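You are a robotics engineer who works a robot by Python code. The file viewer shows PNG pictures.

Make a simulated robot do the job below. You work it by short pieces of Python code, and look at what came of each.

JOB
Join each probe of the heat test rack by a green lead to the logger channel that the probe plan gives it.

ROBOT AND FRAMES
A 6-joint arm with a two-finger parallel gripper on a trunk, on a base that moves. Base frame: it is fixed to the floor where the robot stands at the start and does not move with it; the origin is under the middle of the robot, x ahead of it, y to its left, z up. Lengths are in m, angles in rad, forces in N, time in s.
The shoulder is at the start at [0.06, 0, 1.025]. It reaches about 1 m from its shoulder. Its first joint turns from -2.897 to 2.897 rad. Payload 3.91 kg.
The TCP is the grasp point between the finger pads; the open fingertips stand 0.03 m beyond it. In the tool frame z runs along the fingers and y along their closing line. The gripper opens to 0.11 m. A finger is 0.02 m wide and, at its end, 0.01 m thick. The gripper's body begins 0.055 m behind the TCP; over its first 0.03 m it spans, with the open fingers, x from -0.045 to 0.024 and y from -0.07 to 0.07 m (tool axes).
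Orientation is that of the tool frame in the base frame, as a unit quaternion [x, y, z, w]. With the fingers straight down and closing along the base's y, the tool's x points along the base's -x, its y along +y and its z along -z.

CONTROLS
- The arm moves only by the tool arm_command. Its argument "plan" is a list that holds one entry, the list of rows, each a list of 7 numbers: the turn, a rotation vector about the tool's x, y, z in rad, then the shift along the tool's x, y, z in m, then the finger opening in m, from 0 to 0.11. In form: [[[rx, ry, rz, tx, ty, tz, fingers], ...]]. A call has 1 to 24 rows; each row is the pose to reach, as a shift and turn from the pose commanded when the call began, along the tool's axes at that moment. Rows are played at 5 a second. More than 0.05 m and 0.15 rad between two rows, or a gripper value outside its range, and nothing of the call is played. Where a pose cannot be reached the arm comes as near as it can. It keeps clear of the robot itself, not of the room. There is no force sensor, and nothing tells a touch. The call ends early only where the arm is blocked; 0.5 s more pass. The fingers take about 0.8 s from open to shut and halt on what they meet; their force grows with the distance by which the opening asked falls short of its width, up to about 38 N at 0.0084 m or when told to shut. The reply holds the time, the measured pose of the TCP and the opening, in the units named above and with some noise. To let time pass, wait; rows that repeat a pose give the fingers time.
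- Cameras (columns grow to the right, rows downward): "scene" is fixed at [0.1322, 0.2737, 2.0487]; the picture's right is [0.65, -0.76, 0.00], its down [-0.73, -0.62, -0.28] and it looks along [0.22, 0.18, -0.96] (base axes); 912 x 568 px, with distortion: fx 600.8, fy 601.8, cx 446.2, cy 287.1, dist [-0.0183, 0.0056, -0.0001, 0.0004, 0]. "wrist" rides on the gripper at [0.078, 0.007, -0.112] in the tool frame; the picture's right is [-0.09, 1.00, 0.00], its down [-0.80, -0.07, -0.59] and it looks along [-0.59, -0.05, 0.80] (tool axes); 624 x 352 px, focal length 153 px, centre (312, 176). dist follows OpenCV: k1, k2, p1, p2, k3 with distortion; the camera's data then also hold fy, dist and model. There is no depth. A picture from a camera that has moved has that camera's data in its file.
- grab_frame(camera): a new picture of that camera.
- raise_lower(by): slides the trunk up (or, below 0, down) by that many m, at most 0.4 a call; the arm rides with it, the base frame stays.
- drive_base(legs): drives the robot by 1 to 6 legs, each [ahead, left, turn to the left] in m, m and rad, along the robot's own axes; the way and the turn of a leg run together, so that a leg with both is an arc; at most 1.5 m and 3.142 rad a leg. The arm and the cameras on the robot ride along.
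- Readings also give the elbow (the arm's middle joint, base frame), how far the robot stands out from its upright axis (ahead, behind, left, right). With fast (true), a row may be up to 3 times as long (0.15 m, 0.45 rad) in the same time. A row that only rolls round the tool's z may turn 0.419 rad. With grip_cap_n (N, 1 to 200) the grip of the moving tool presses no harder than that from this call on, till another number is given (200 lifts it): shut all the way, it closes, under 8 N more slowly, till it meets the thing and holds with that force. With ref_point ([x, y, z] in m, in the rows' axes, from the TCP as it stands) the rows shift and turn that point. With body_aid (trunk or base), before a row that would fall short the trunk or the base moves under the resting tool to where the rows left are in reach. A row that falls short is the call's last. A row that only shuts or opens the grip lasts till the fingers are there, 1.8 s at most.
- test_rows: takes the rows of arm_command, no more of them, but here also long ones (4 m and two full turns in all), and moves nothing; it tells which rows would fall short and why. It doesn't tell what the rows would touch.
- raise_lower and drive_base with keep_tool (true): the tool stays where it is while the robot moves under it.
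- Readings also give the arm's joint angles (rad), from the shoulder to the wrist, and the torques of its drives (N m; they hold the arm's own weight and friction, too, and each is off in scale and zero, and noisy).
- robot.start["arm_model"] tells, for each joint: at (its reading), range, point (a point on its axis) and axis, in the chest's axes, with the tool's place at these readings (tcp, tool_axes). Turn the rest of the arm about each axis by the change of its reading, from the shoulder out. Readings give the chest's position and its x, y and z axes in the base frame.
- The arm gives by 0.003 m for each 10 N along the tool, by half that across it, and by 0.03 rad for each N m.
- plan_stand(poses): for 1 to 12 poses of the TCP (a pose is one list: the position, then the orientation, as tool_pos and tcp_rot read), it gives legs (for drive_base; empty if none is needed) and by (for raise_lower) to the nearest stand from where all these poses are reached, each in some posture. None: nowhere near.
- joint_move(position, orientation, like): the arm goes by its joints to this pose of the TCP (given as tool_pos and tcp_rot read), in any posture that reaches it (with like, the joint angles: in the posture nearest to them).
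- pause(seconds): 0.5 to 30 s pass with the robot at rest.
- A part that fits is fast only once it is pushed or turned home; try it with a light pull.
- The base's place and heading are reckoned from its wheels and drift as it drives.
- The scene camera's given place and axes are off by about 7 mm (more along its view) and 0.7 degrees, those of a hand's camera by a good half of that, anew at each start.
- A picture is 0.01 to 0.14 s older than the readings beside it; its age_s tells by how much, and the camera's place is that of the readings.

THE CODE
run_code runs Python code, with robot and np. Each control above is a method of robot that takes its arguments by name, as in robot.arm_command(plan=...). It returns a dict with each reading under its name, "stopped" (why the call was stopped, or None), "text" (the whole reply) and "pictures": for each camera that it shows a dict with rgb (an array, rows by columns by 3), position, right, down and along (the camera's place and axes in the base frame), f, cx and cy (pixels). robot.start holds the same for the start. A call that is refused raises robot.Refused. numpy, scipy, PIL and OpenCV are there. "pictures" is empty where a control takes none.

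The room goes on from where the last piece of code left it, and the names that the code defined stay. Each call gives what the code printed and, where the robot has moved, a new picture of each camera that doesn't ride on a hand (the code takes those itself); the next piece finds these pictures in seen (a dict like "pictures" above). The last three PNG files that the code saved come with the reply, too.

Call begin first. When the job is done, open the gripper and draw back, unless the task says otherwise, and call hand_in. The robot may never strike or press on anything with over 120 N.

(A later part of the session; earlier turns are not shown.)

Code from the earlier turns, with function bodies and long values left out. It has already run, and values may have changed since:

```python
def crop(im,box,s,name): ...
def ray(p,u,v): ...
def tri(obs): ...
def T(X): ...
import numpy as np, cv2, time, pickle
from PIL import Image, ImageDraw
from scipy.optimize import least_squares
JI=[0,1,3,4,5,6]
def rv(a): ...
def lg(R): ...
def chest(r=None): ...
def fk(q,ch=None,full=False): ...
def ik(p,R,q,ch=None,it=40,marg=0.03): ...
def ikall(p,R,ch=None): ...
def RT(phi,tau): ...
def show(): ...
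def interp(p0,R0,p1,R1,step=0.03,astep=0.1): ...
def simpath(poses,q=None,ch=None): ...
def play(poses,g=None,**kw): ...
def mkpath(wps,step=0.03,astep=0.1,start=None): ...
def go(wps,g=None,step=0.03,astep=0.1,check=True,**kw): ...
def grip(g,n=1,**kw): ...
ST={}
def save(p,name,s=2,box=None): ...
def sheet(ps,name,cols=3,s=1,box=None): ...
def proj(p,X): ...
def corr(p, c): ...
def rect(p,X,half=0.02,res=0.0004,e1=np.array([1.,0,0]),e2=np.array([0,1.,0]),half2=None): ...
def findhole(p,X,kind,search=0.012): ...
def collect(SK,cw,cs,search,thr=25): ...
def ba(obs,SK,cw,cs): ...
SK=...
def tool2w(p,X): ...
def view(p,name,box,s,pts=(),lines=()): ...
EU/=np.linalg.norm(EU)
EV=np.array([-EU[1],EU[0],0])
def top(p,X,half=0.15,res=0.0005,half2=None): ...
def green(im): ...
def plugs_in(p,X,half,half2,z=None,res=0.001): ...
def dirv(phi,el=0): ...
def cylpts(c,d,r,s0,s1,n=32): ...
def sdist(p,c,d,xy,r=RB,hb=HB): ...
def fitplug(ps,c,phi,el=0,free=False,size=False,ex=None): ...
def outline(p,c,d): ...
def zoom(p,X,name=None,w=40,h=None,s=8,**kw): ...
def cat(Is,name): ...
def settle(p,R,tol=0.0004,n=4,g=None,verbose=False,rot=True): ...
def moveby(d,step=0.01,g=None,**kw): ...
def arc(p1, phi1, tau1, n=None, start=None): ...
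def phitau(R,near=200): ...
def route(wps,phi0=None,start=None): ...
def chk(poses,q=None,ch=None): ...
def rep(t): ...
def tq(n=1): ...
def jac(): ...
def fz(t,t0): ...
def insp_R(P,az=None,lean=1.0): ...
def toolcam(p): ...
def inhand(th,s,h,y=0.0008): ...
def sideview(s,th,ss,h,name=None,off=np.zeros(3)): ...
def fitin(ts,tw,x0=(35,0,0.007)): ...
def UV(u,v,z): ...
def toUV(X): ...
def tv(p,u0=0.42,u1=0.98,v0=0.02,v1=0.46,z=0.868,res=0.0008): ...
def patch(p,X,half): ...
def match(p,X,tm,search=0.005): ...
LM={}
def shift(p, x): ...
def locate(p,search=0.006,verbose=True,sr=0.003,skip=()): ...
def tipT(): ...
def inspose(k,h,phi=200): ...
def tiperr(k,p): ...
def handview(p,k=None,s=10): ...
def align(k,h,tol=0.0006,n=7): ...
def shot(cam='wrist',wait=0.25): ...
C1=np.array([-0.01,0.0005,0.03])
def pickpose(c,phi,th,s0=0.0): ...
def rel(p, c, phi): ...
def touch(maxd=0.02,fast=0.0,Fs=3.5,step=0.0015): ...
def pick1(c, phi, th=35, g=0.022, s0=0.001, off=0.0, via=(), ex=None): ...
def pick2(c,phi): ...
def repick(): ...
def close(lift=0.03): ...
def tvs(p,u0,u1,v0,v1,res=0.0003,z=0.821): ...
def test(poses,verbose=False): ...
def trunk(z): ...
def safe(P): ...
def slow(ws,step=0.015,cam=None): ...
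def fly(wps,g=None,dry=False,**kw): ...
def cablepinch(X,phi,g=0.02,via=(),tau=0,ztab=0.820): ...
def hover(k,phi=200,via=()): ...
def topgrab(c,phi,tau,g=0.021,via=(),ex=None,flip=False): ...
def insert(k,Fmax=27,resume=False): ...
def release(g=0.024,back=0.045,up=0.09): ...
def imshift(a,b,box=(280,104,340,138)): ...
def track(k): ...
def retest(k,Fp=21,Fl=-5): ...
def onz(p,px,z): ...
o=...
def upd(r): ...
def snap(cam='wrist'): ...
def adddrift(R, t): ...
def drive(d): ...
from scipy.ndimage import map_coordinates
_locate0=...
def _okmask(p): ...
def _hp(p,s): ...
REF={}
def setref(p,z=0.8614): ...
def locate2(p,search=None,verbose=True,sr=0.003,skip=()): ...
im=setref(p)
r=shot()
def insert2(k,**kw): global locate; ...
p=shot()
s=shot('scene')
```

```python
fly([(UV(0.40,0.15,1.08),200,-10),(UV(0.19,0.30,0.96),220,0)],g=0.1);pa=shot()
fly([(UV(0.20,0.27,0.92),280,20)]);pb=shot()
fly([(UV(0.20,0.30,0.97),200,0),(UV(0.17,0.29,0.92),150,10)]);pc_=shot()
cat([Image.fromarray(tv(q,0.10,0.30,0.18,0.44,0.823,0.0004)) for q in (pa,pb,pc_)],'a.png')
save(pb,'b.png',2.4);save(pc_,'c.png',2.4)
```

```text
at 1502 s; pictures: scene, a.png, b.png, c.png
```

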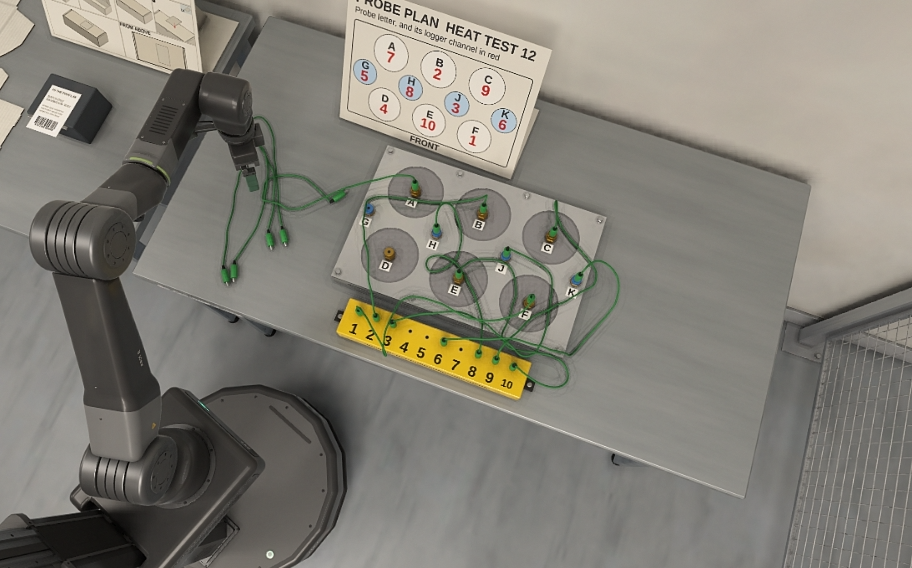

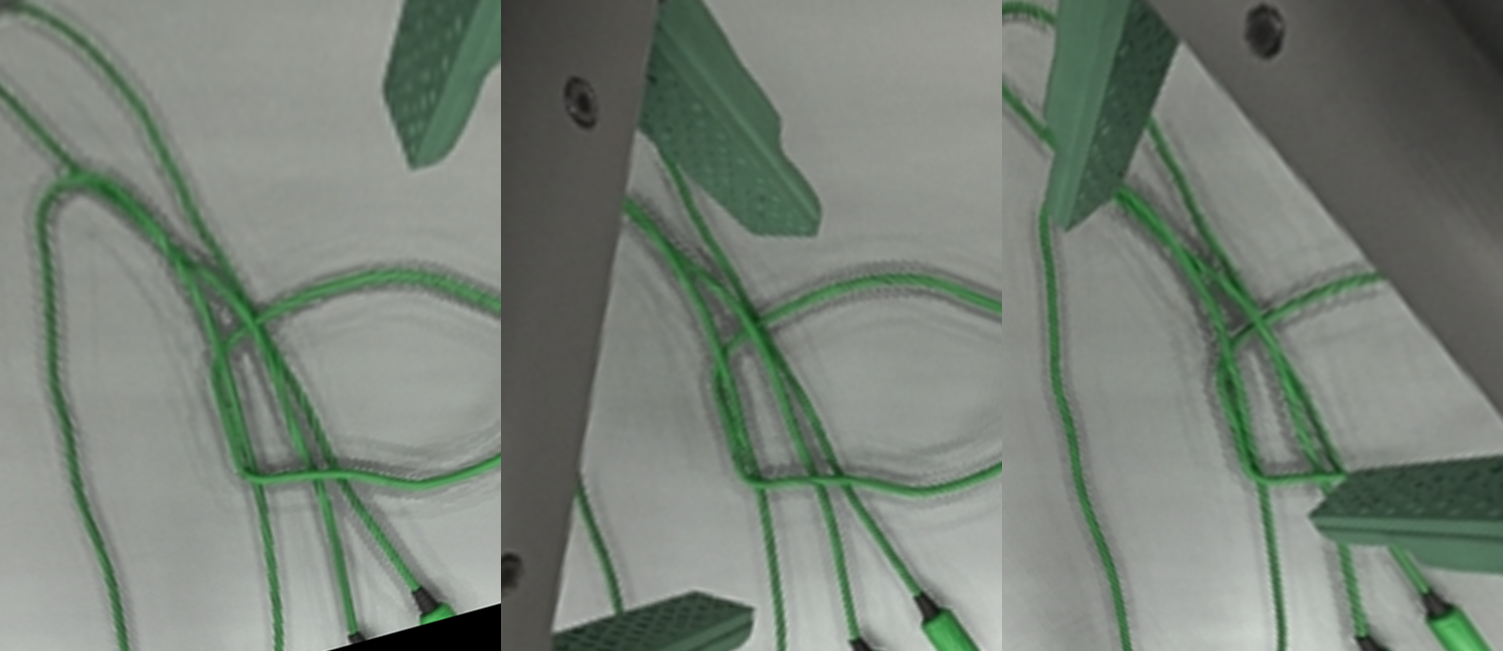

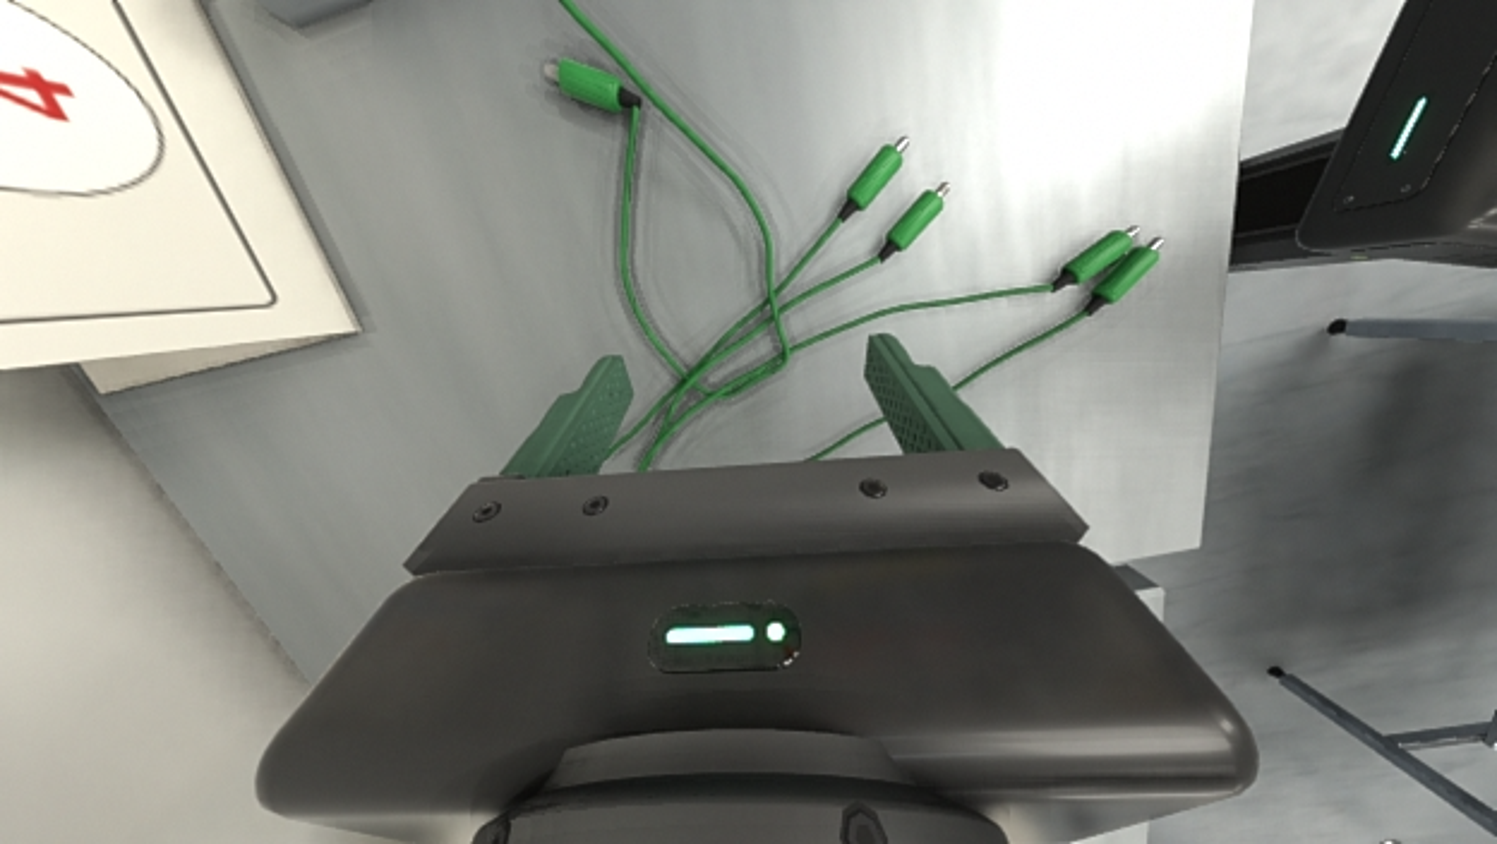

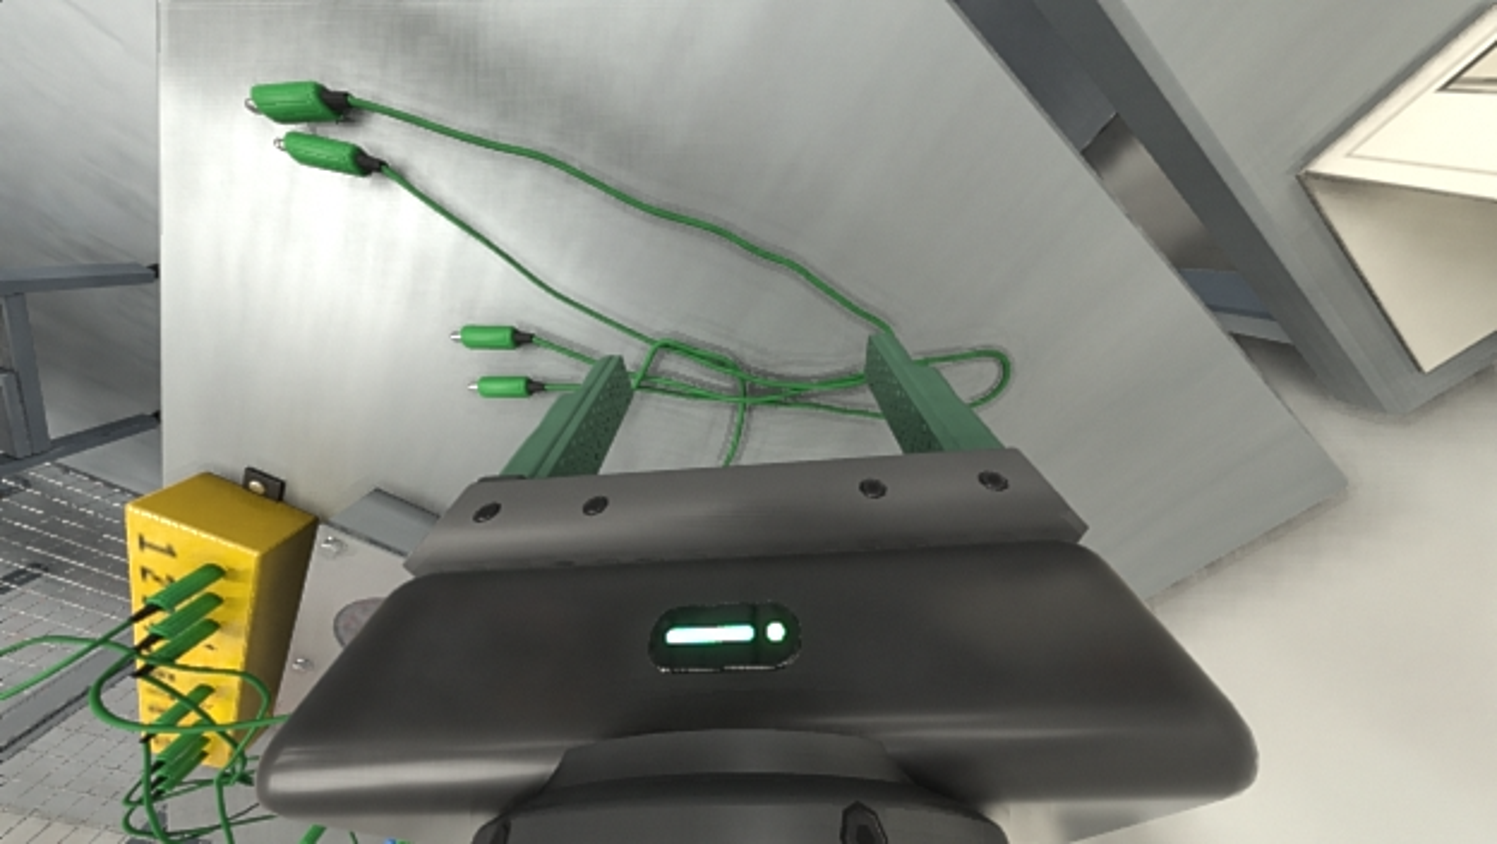

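```python
Xp=UV(0.2145,0.2490,0.8278);pk,Rk=pickpose(Xp,289,48)
fly([(UV(0.19,0.27,0.97),200,10),(pk+[0,0,0.07],289,42),(pk+[0,0,0.03],289,42)],g=0.022)
p=shot();d=pk-p['tp'];d[2]=0;print(d*1000);moveby(d+[0,0,-0.012],step=0.005)
p=shot();c1=p['tp']+p['tR']@C1;print(toUV(c1))
L=[np.array([UV(0.2045,0.249,0.827),UV(0.2245,0.249,0.827)]),np.array([UV(0.2145,0.239,0.827),UV(0.2145,0.259,0.827)])]
view(p,'a.png',(252,70,372,200),7,lines=L)
```

```text
[-1.2188 -0.9897  0.    ]
[0.2149 0.2488 0.8383]
at 1510 s; pictures: scene, a.png
```

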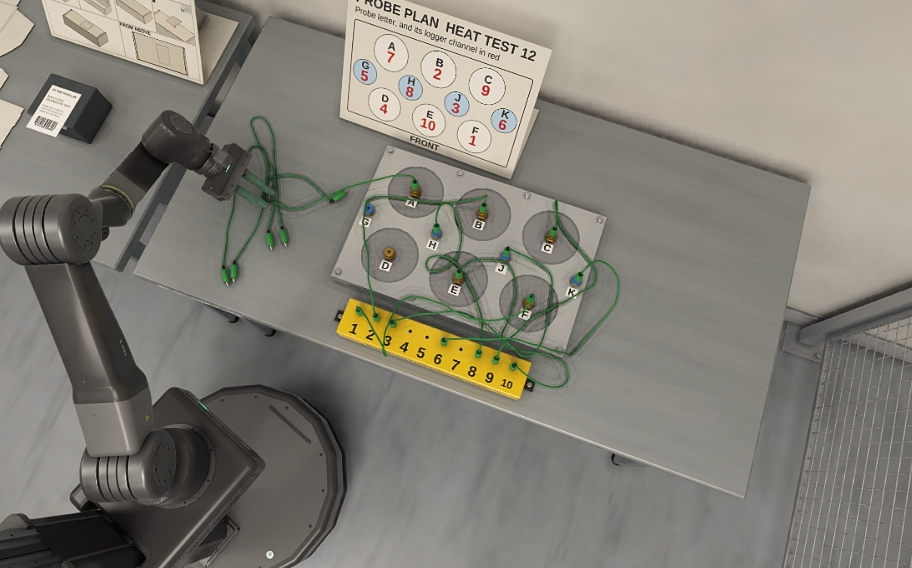

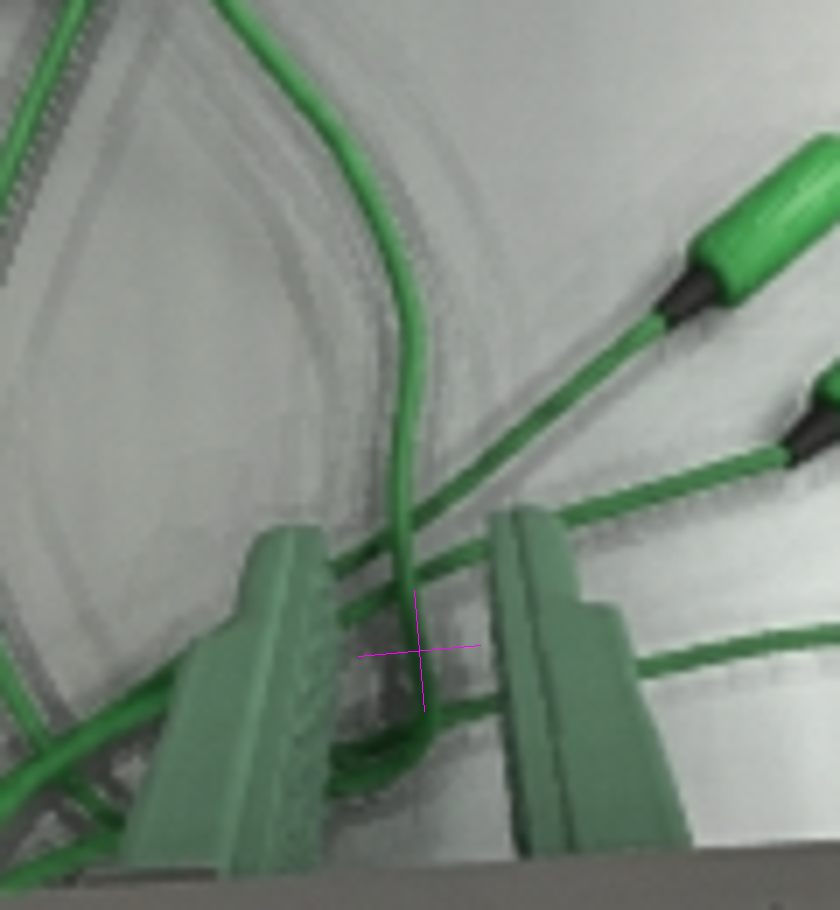

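```python
moveby([0,0,-0.0155],step=0.004);p0=shot();print(toUV(p0['tp']+p0['tR']@C1))
grip(0.0,1);grip(0.0,2);print(ST['r']['width']);moveby([0,0,0.03],step=0.008);p1=shot();print(ST['r']['width'])
cat([view(q,None,(232,50,392,200),4) for q in (p0,p1)],'a.png')
```

```text
[0.2144 0.2486 0.8234]
0.0019
0.0019
at 1514 s; pictures: scene, a.png
```

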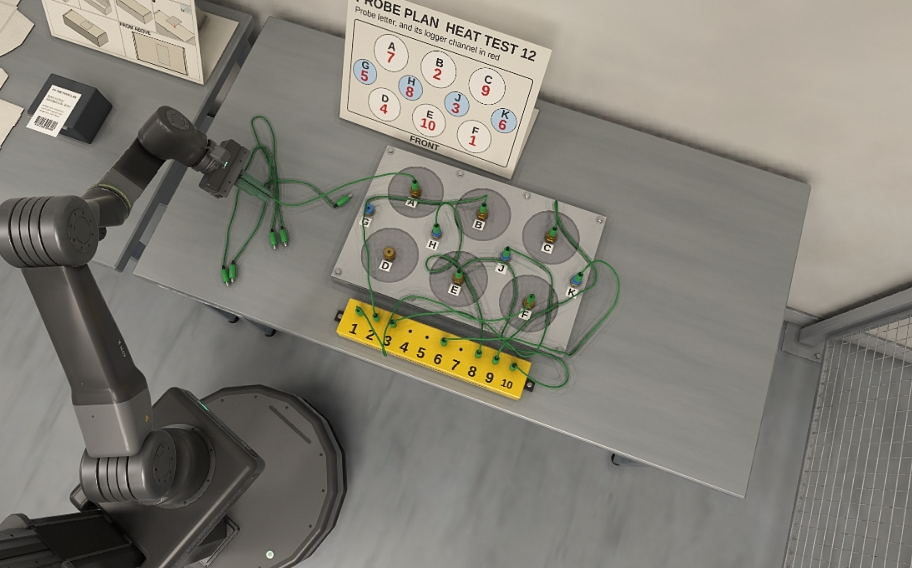

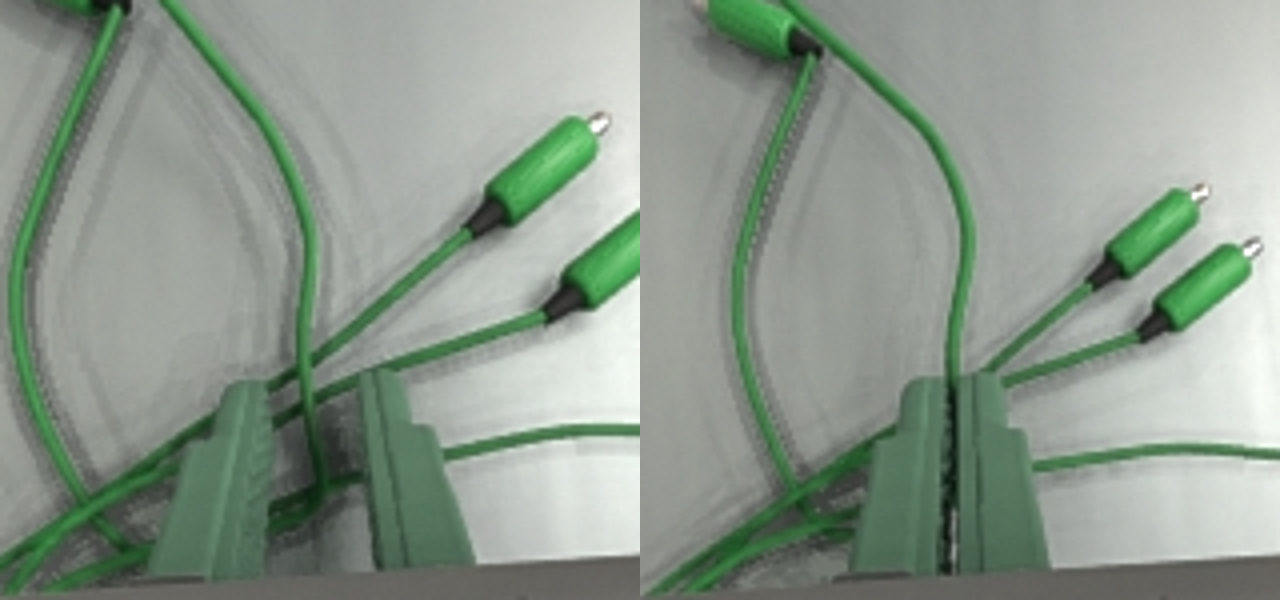

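```python
ims=slow([(0.195,0.265,0.95,289,42),(0.20,0.275,1.03,289,42),(0.215,0.285,1.09,289,42)],0.008,'scene')
cat([zoom(q,UV(0.25,0.28,0.85),None,120,115,2.2) for q in ims],'a.png');p=shot();save(p,'b.png',2)
```

```text
at 1522 s; pictures: scene, a.png, b.png
```

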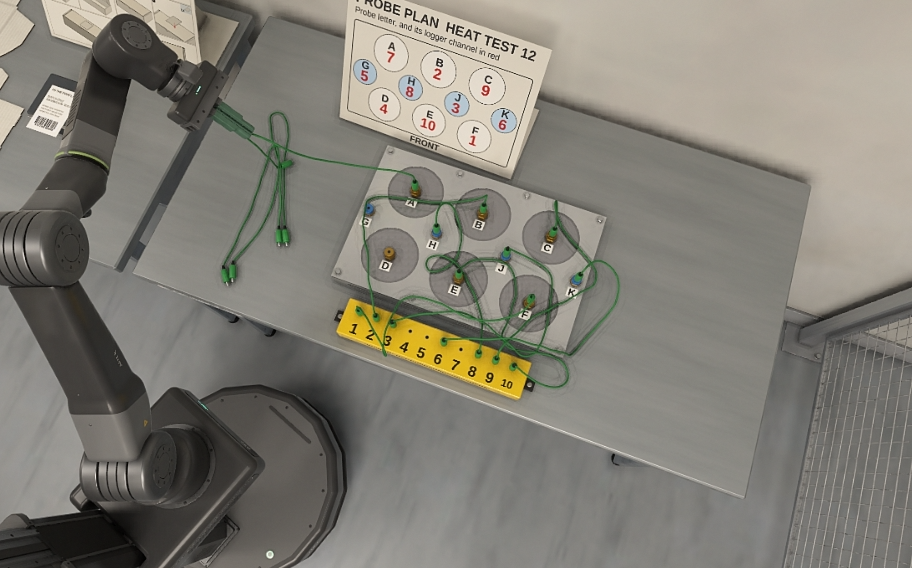

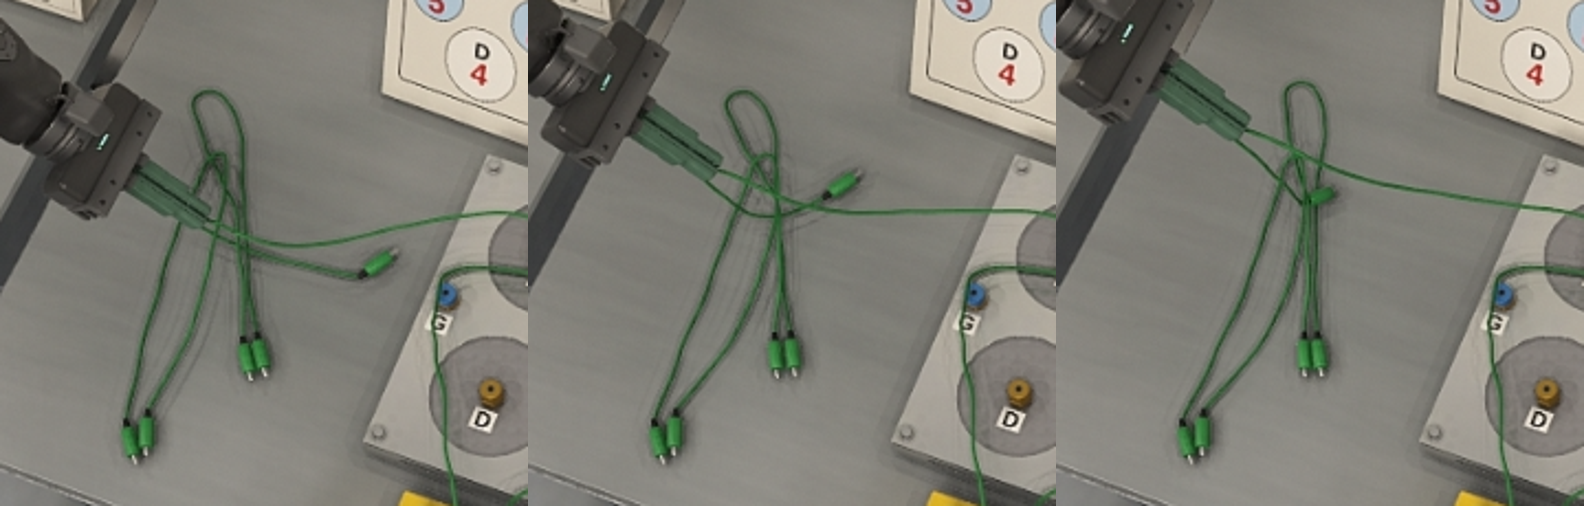

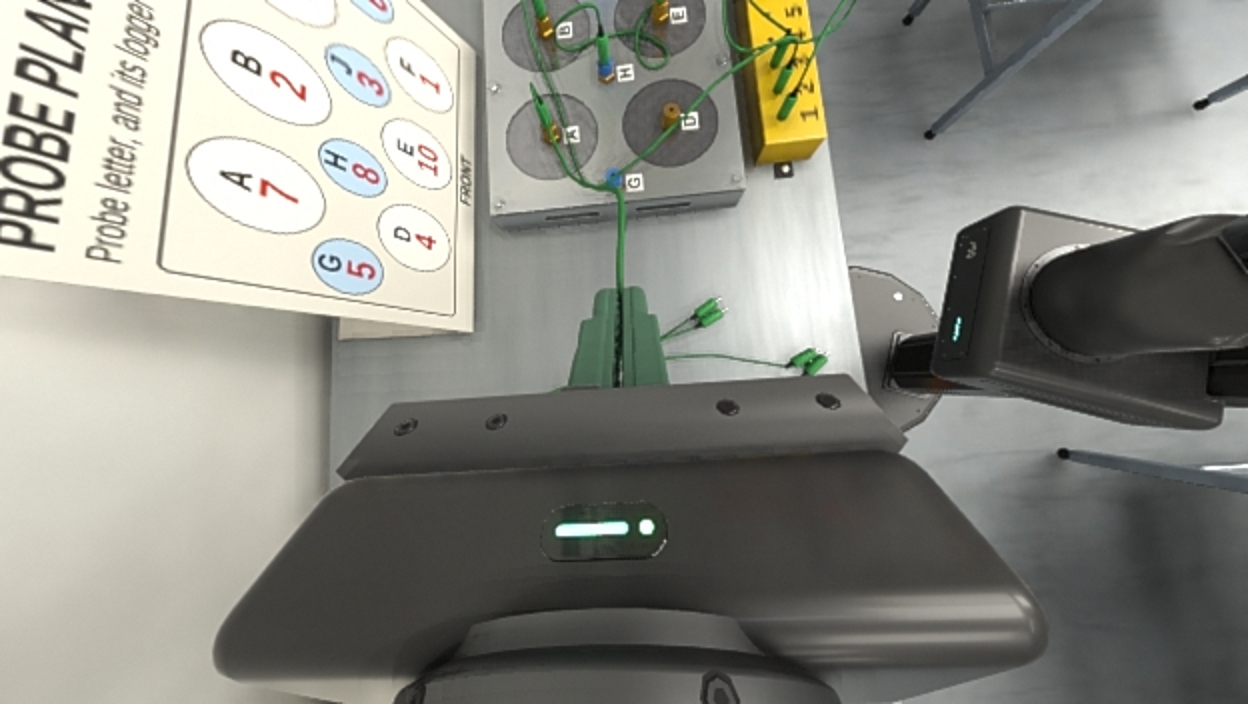

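```python
ims=slow([(0.222,0.287,1.12,289,42),(0.235,0.29,1.15,289,42),(0.26,0.30,1.185,289,42)],0.006,'scene')
upd(robot.pause(seconds=2));ims.append(shot('scene'))
cat([zoom(q,UV(0.22,0.30,0.87),None,80,115,2.4) for q in ims],'a.png');print(ST['r']['width'])
```

```text
0.0019
at 1530 s; pictures: scene, a.png
```

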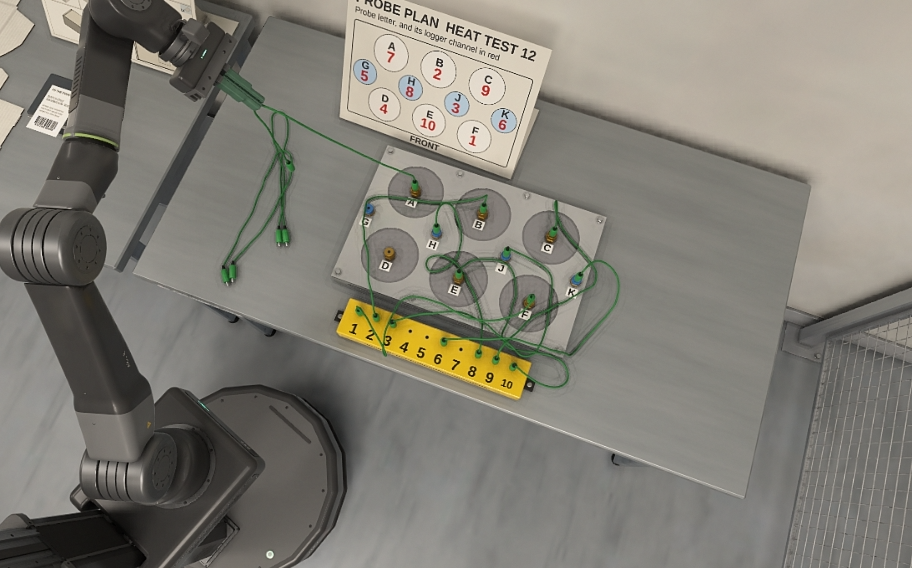

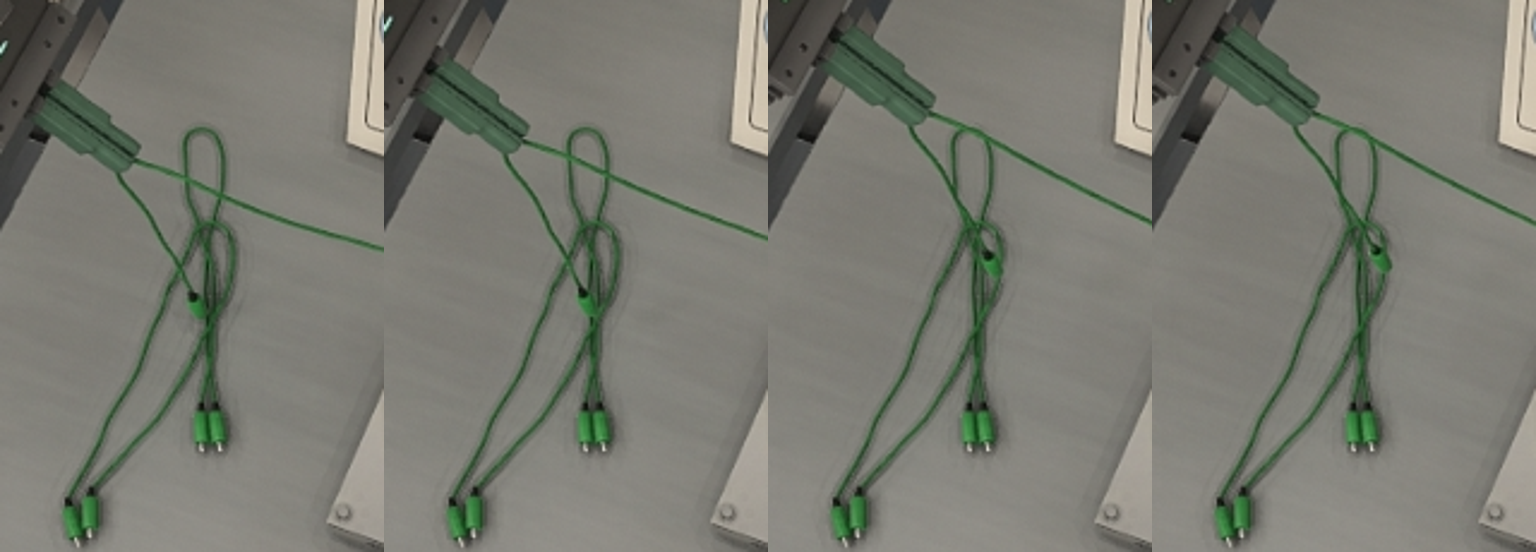

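```python
def blob(s,px,r=14):
    G=green(s['rgb']);x,y=map(int,px);w=G[y-r:y+r+1,x-r:x+r+1].astype(np.float32);m=cv2.erode((w>0.5*np.percentile(w,97)).astype(np.uint8),np.ones((4,4),np.uint8),anchor=(2,2))
    yy,xx=np.nonzero(m);return np.array([xx.mean()+x-r-0.5,yy.mean()+y-r-0.5])
s1=shot('scene');T1=ST['p'].copy();b1=blob(s1,(290,164));print(b1)
slow([(0.27,0.40,1.17,289,42)],0.006);upd(robot.pause(seconds=4));s2=shot('scene');T2=ST['p'].copy()
o=onz(s1,b1,0.92)-T1;g2=proj(s2,T2+o);b2=blob(s2,g2);print(g2,b2)
o=least_squares(lambda o:np.r_[proj(s1,T1+o)-b1,proj(s2,T2+o)-b2],o);print(o.fun);o=o.x;print(o@EU,o@EV,o[2])
zoom(s2,UV(0.27,0.33,0.87),'a.png',120,115,4)
```

```text
[284.1765 161.7206]
Traceback (most recent call last):
  File "code149", line 5, in <module>
    slow([(0.27,0.40,1.17,289,42)],0.006);upd(robot.pause(seconds=4));s2=shot('scene');T2=ST['p'].copy()
    ~~~~^^^^^^^^^^^^^^^^^^^^^^^^^^^^^^^^^
  File "code57", line 14, in slow
    P=mkpath([(UV(*w[:3]),RT(*w[3:]))],step=step,astep=0.06);safe(P);play(P);ST['phi']=w[3]
                                                             ~~~~^^^
  File "code57", line 8, in safe
    if e>2e-3 or j>0.6: raise RuntimeError(f'infeasible {e} {j} {qs[-1]}')
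                        ^^^^^^^^^^^^^^^^^^^^^^^^^^^^^^^^^^^^^^^^^^^^^^^^^^
RuntimeError: infeasible 0.21279979322859466 0.07880644640485918 [-0.5591  1.3826  0.      0.0649 -0.8753  1.9771 -1.9161]
at 1533 s; pictures: none, as the robot has not moved
```

```python
print(ST['q'][JI]);trunk(1.11)
slow([(0.265,0.31,1.18,260,5)],0.008);print(ST['q'][JI])
upd(robot.pause(seconds=3));s1=shot('scene');T1=ST['p'].copy()
for w in [(0.27,0.40,1.15,250,0),(0.27,0.40,1.15,240,-10),(0.27,0.40,1.15,230,-20)]:
    qs,e,j=simpath(mkpath([(UV(*w[:3]),RT(*w[3:]))]));print(w,e,qs[-1][JI])
zoom(s1,UV(0.27,0.33,0.87),'a.png',120,115,4)
```

```text
[-0.627  0.838  0.569 -0.742  1.887 -1.461]
trunk 1.1080937171640295 q [-0.628  0.86   0.937 -0.696  1.593 -1.201]
[-0.452  0.833  0.742 -0.066  1.614 -0.951]
(0.27, 0.4, 1.15, 250, 0) 1.952140611437385e-05 [-0.412   1.1081  0.294   0.0008  1.7382 -0.8111]
(0.27, 0.4, 1.15, 240, -10) 4.019617396293384e-07 [-0.3811  1.0047  0.4864  0.1087  1.5119 -0.6665]
(0.27, 0.4, 1.15, 230, -20) 7.79969971129732e-07 [-0.3635  0.9081  0.6825  0.1781  1.247  -0.5416]
at 1546 s; pictures: scene, a.png
```

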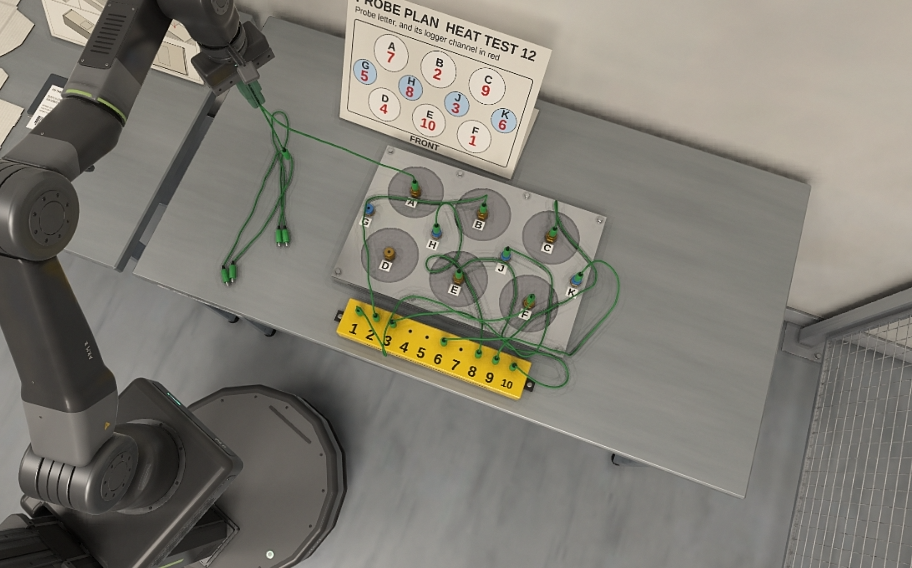

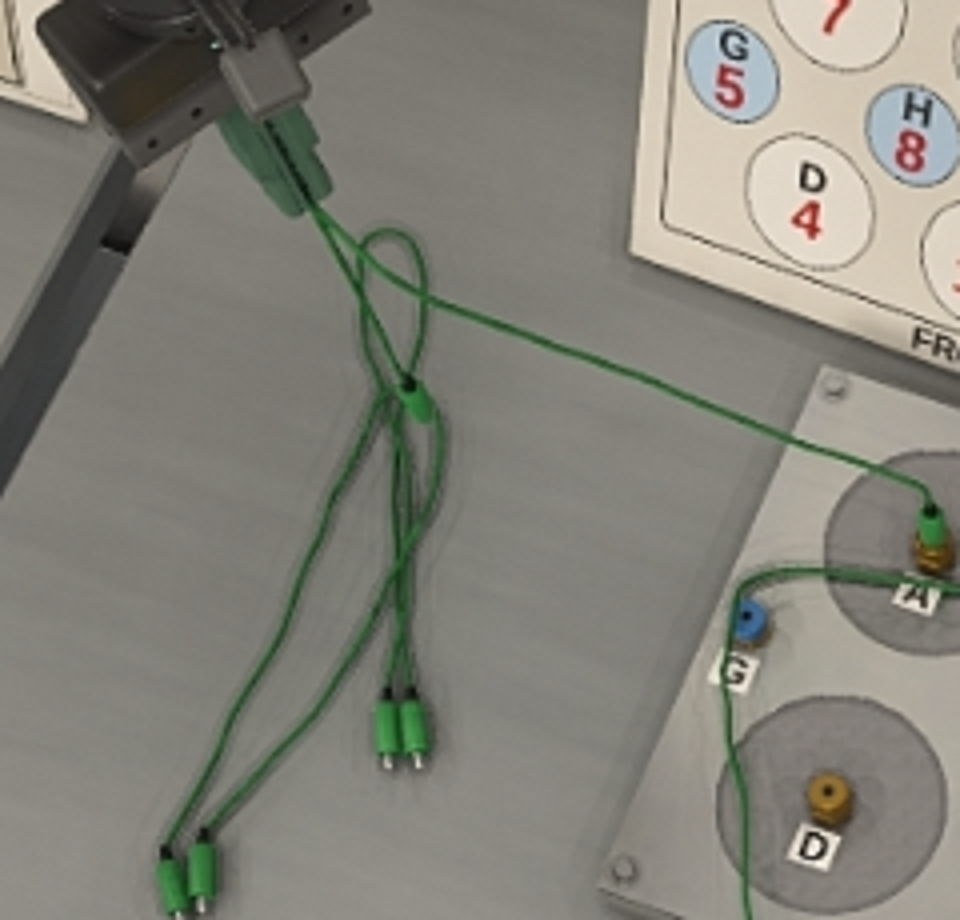

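```python
slow([(0.275,0.40,1.16,243,-8)],0.006);upd(robot.pause(seconds=4));s2=shot('scene');p=shot()
cat([zoom(s2,UV(0.27,0.38,0.9),None,90,90,4),view(p,None,(212,20,412,200),4)],'a.png')
print(proj(s2,UV(0.27,0.38,0.9)),proj(s2,ST['p']-[0,0,0.27]),proj(p,ST['p']-[0,0,0.27]))
```

```text
[308.1484 142.2383] [314.593  137.0405] [308.7883  83.4927]
at 1558 s; pictures: scene, a.png
```

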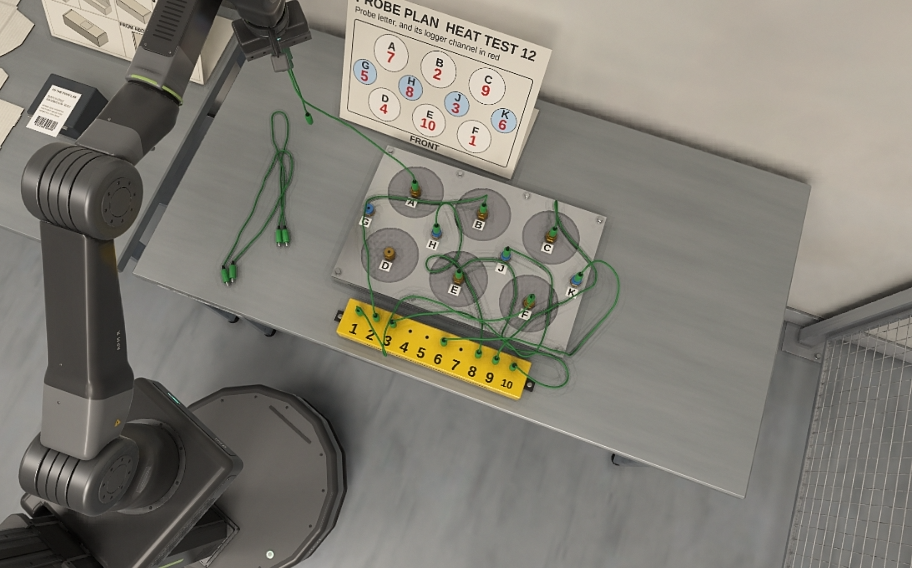

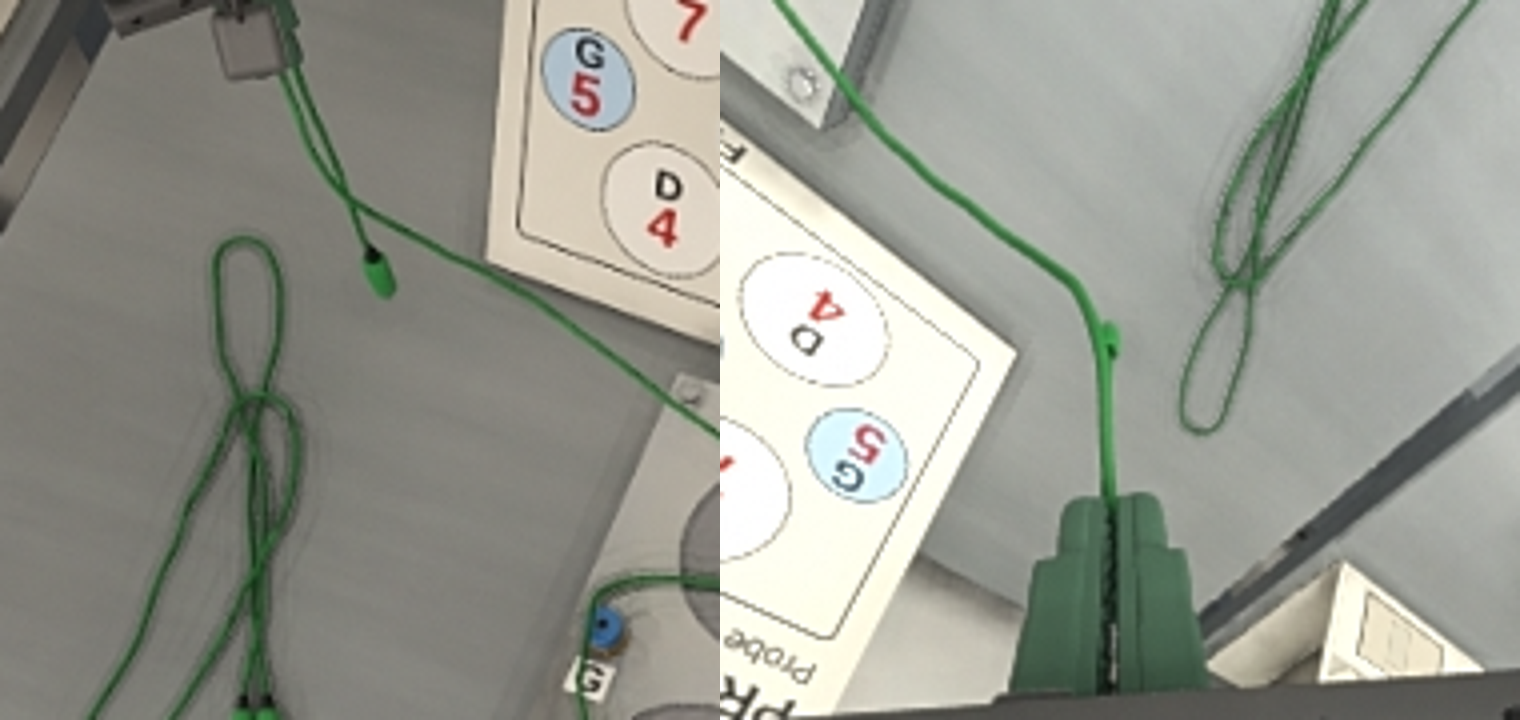

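```python
so=least_squares(lambda X:np.r_[proj(s2,X)-[312.3,120.8],proj(p,X)-[309.1,104.6]],ST['p']-[0,0,0.25]);print(toUV(so.x),so.fun,toUV(ST['p']),toUV(ST['p']+ST['R']@C1))
```

```text
[0.2463 0.4395 0.8783] [-0.9528  0.4978 -1.1642  0.2008] [0.2745 0.3999 1.1619] [0.2644 0.4097 1.1336]
at 1558 s; pictures: none, as the robot has not moved
```

```python
slow([(0.287,0.38,1.15,243,-8)],0.005);upd(robot.pause(seconds=3))
ims=slow([(0.287,0.38,1.122,243,-8),(0.315,0.315,1.098,243,-8),(0.343,0.255,1.061,235,-8),(0.365,0.205,1.0,230,-8),(0.376,0.178,0.928,225,-8)],0.008,'scene')
p=shot();save(p,'b.png',2);cat([zoom(q,UV(0.3,0.33,0.87),None,70,100,2.2) for q in ims],'a.png')
```

```text
at 1574 s; pictures: scene, b.png, a.png
```

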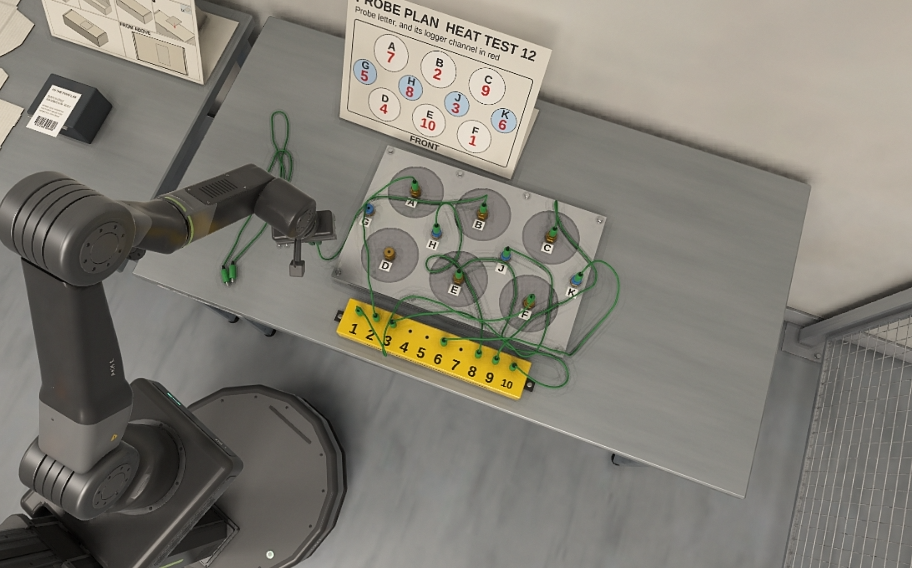

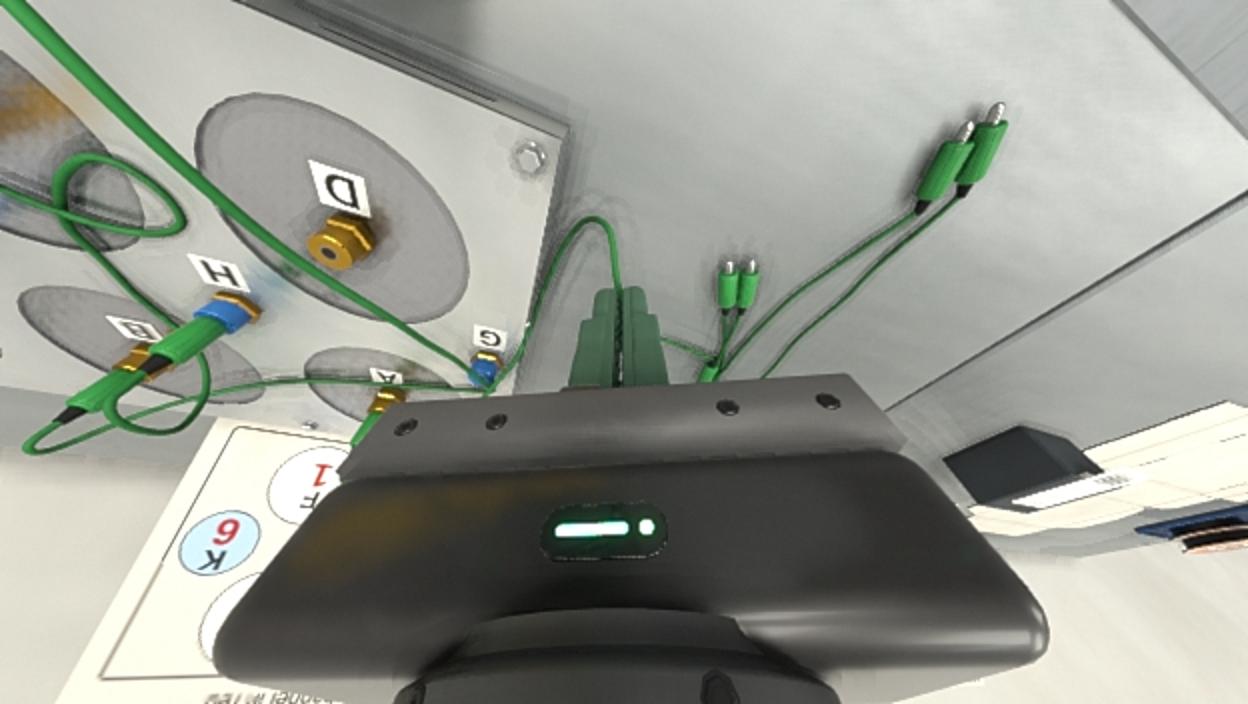

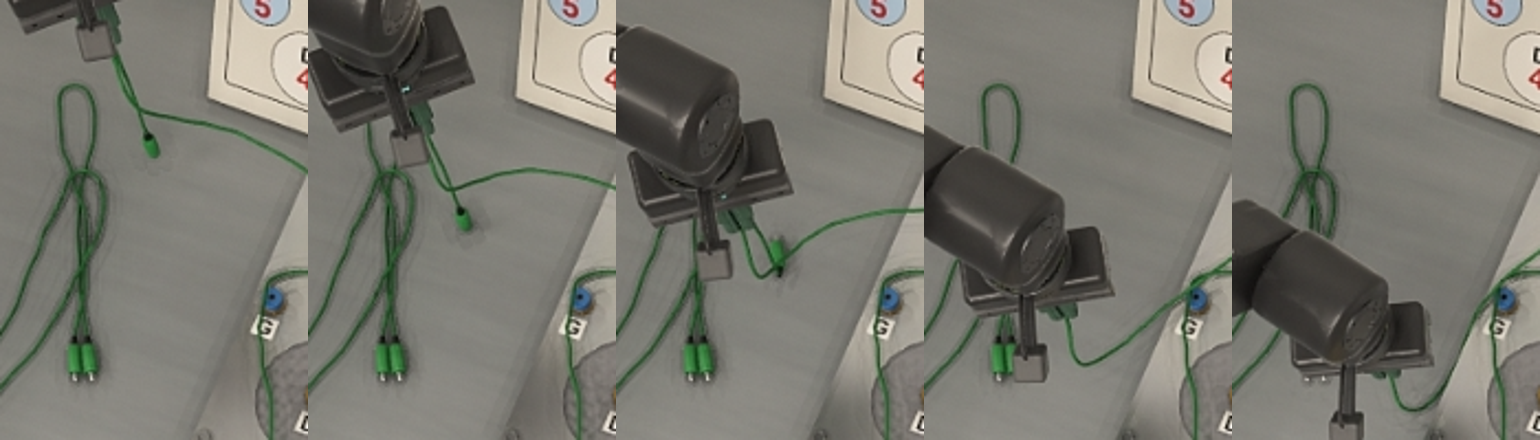

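```python
print(toUV(onz(p,(355,184),0.826)))
trunk(1.0)
slow([(0.376,0.17,0.93,200,-30)],0.008);p=shot();save(p,'b.png',3,(162,20,462,200))
print([(toUV(c),f,a) for c,f,a in plugs_in(p,UV(0.28,0.3,0),0.1,0.13)])
```

```text
[0.2438 0.2735 0.826 ]
trunk 1.0032937171640295 q [-0.204  0.653  1.484  0.103  0.89  -0.644]
[(array([0.2384, 0.2833, 0.826 ]), np.float64(25.039845131242235), np.float64(616.0)), (array([0.273 , 0.1885, 0.826 ]), np.float64(-118.6467362891755), np.float64(849.0))]
at 1579 s; pictures: scene, b.png
```

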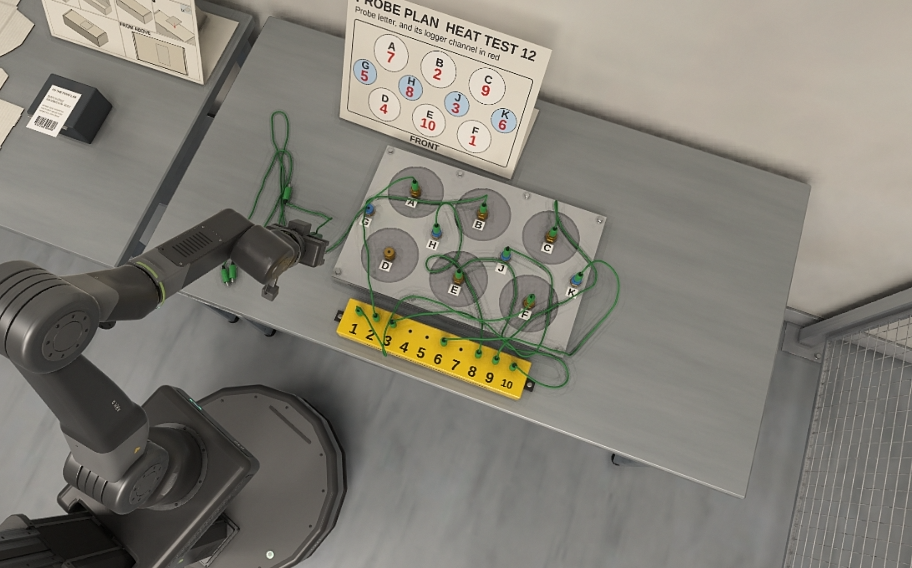

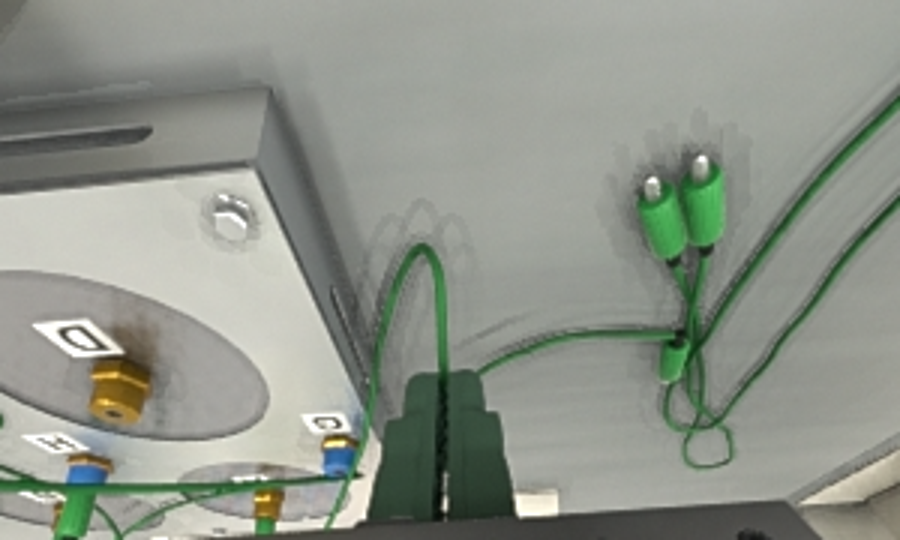

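```python
for w in [(0.40,0.20,0.97,200,-20),(0.46,0.23,0.98,200,-15),(0.49,0.24,0.98,200,-15)]:
    slow([w],0.008);p=shot();print([(toUV(c),round(f),a) for c,f,a in plugs_in(p,UV(0.28,0.3,0),0.08,0.08)])
save(p,'b.png',2)
```

```text
[(array([0.2401, 0.282 , 0.826 ]), 36, np.float64(699.0000000000001))]
[(array([0.2867, 0.292 , 0.826 ]), 45, np.float64(465.0))]
[(array([0.3159, 0.2994, 0.826 ]), 46, np.float64(490.0))]
at 1585 s; pictures: scene, b.png
```

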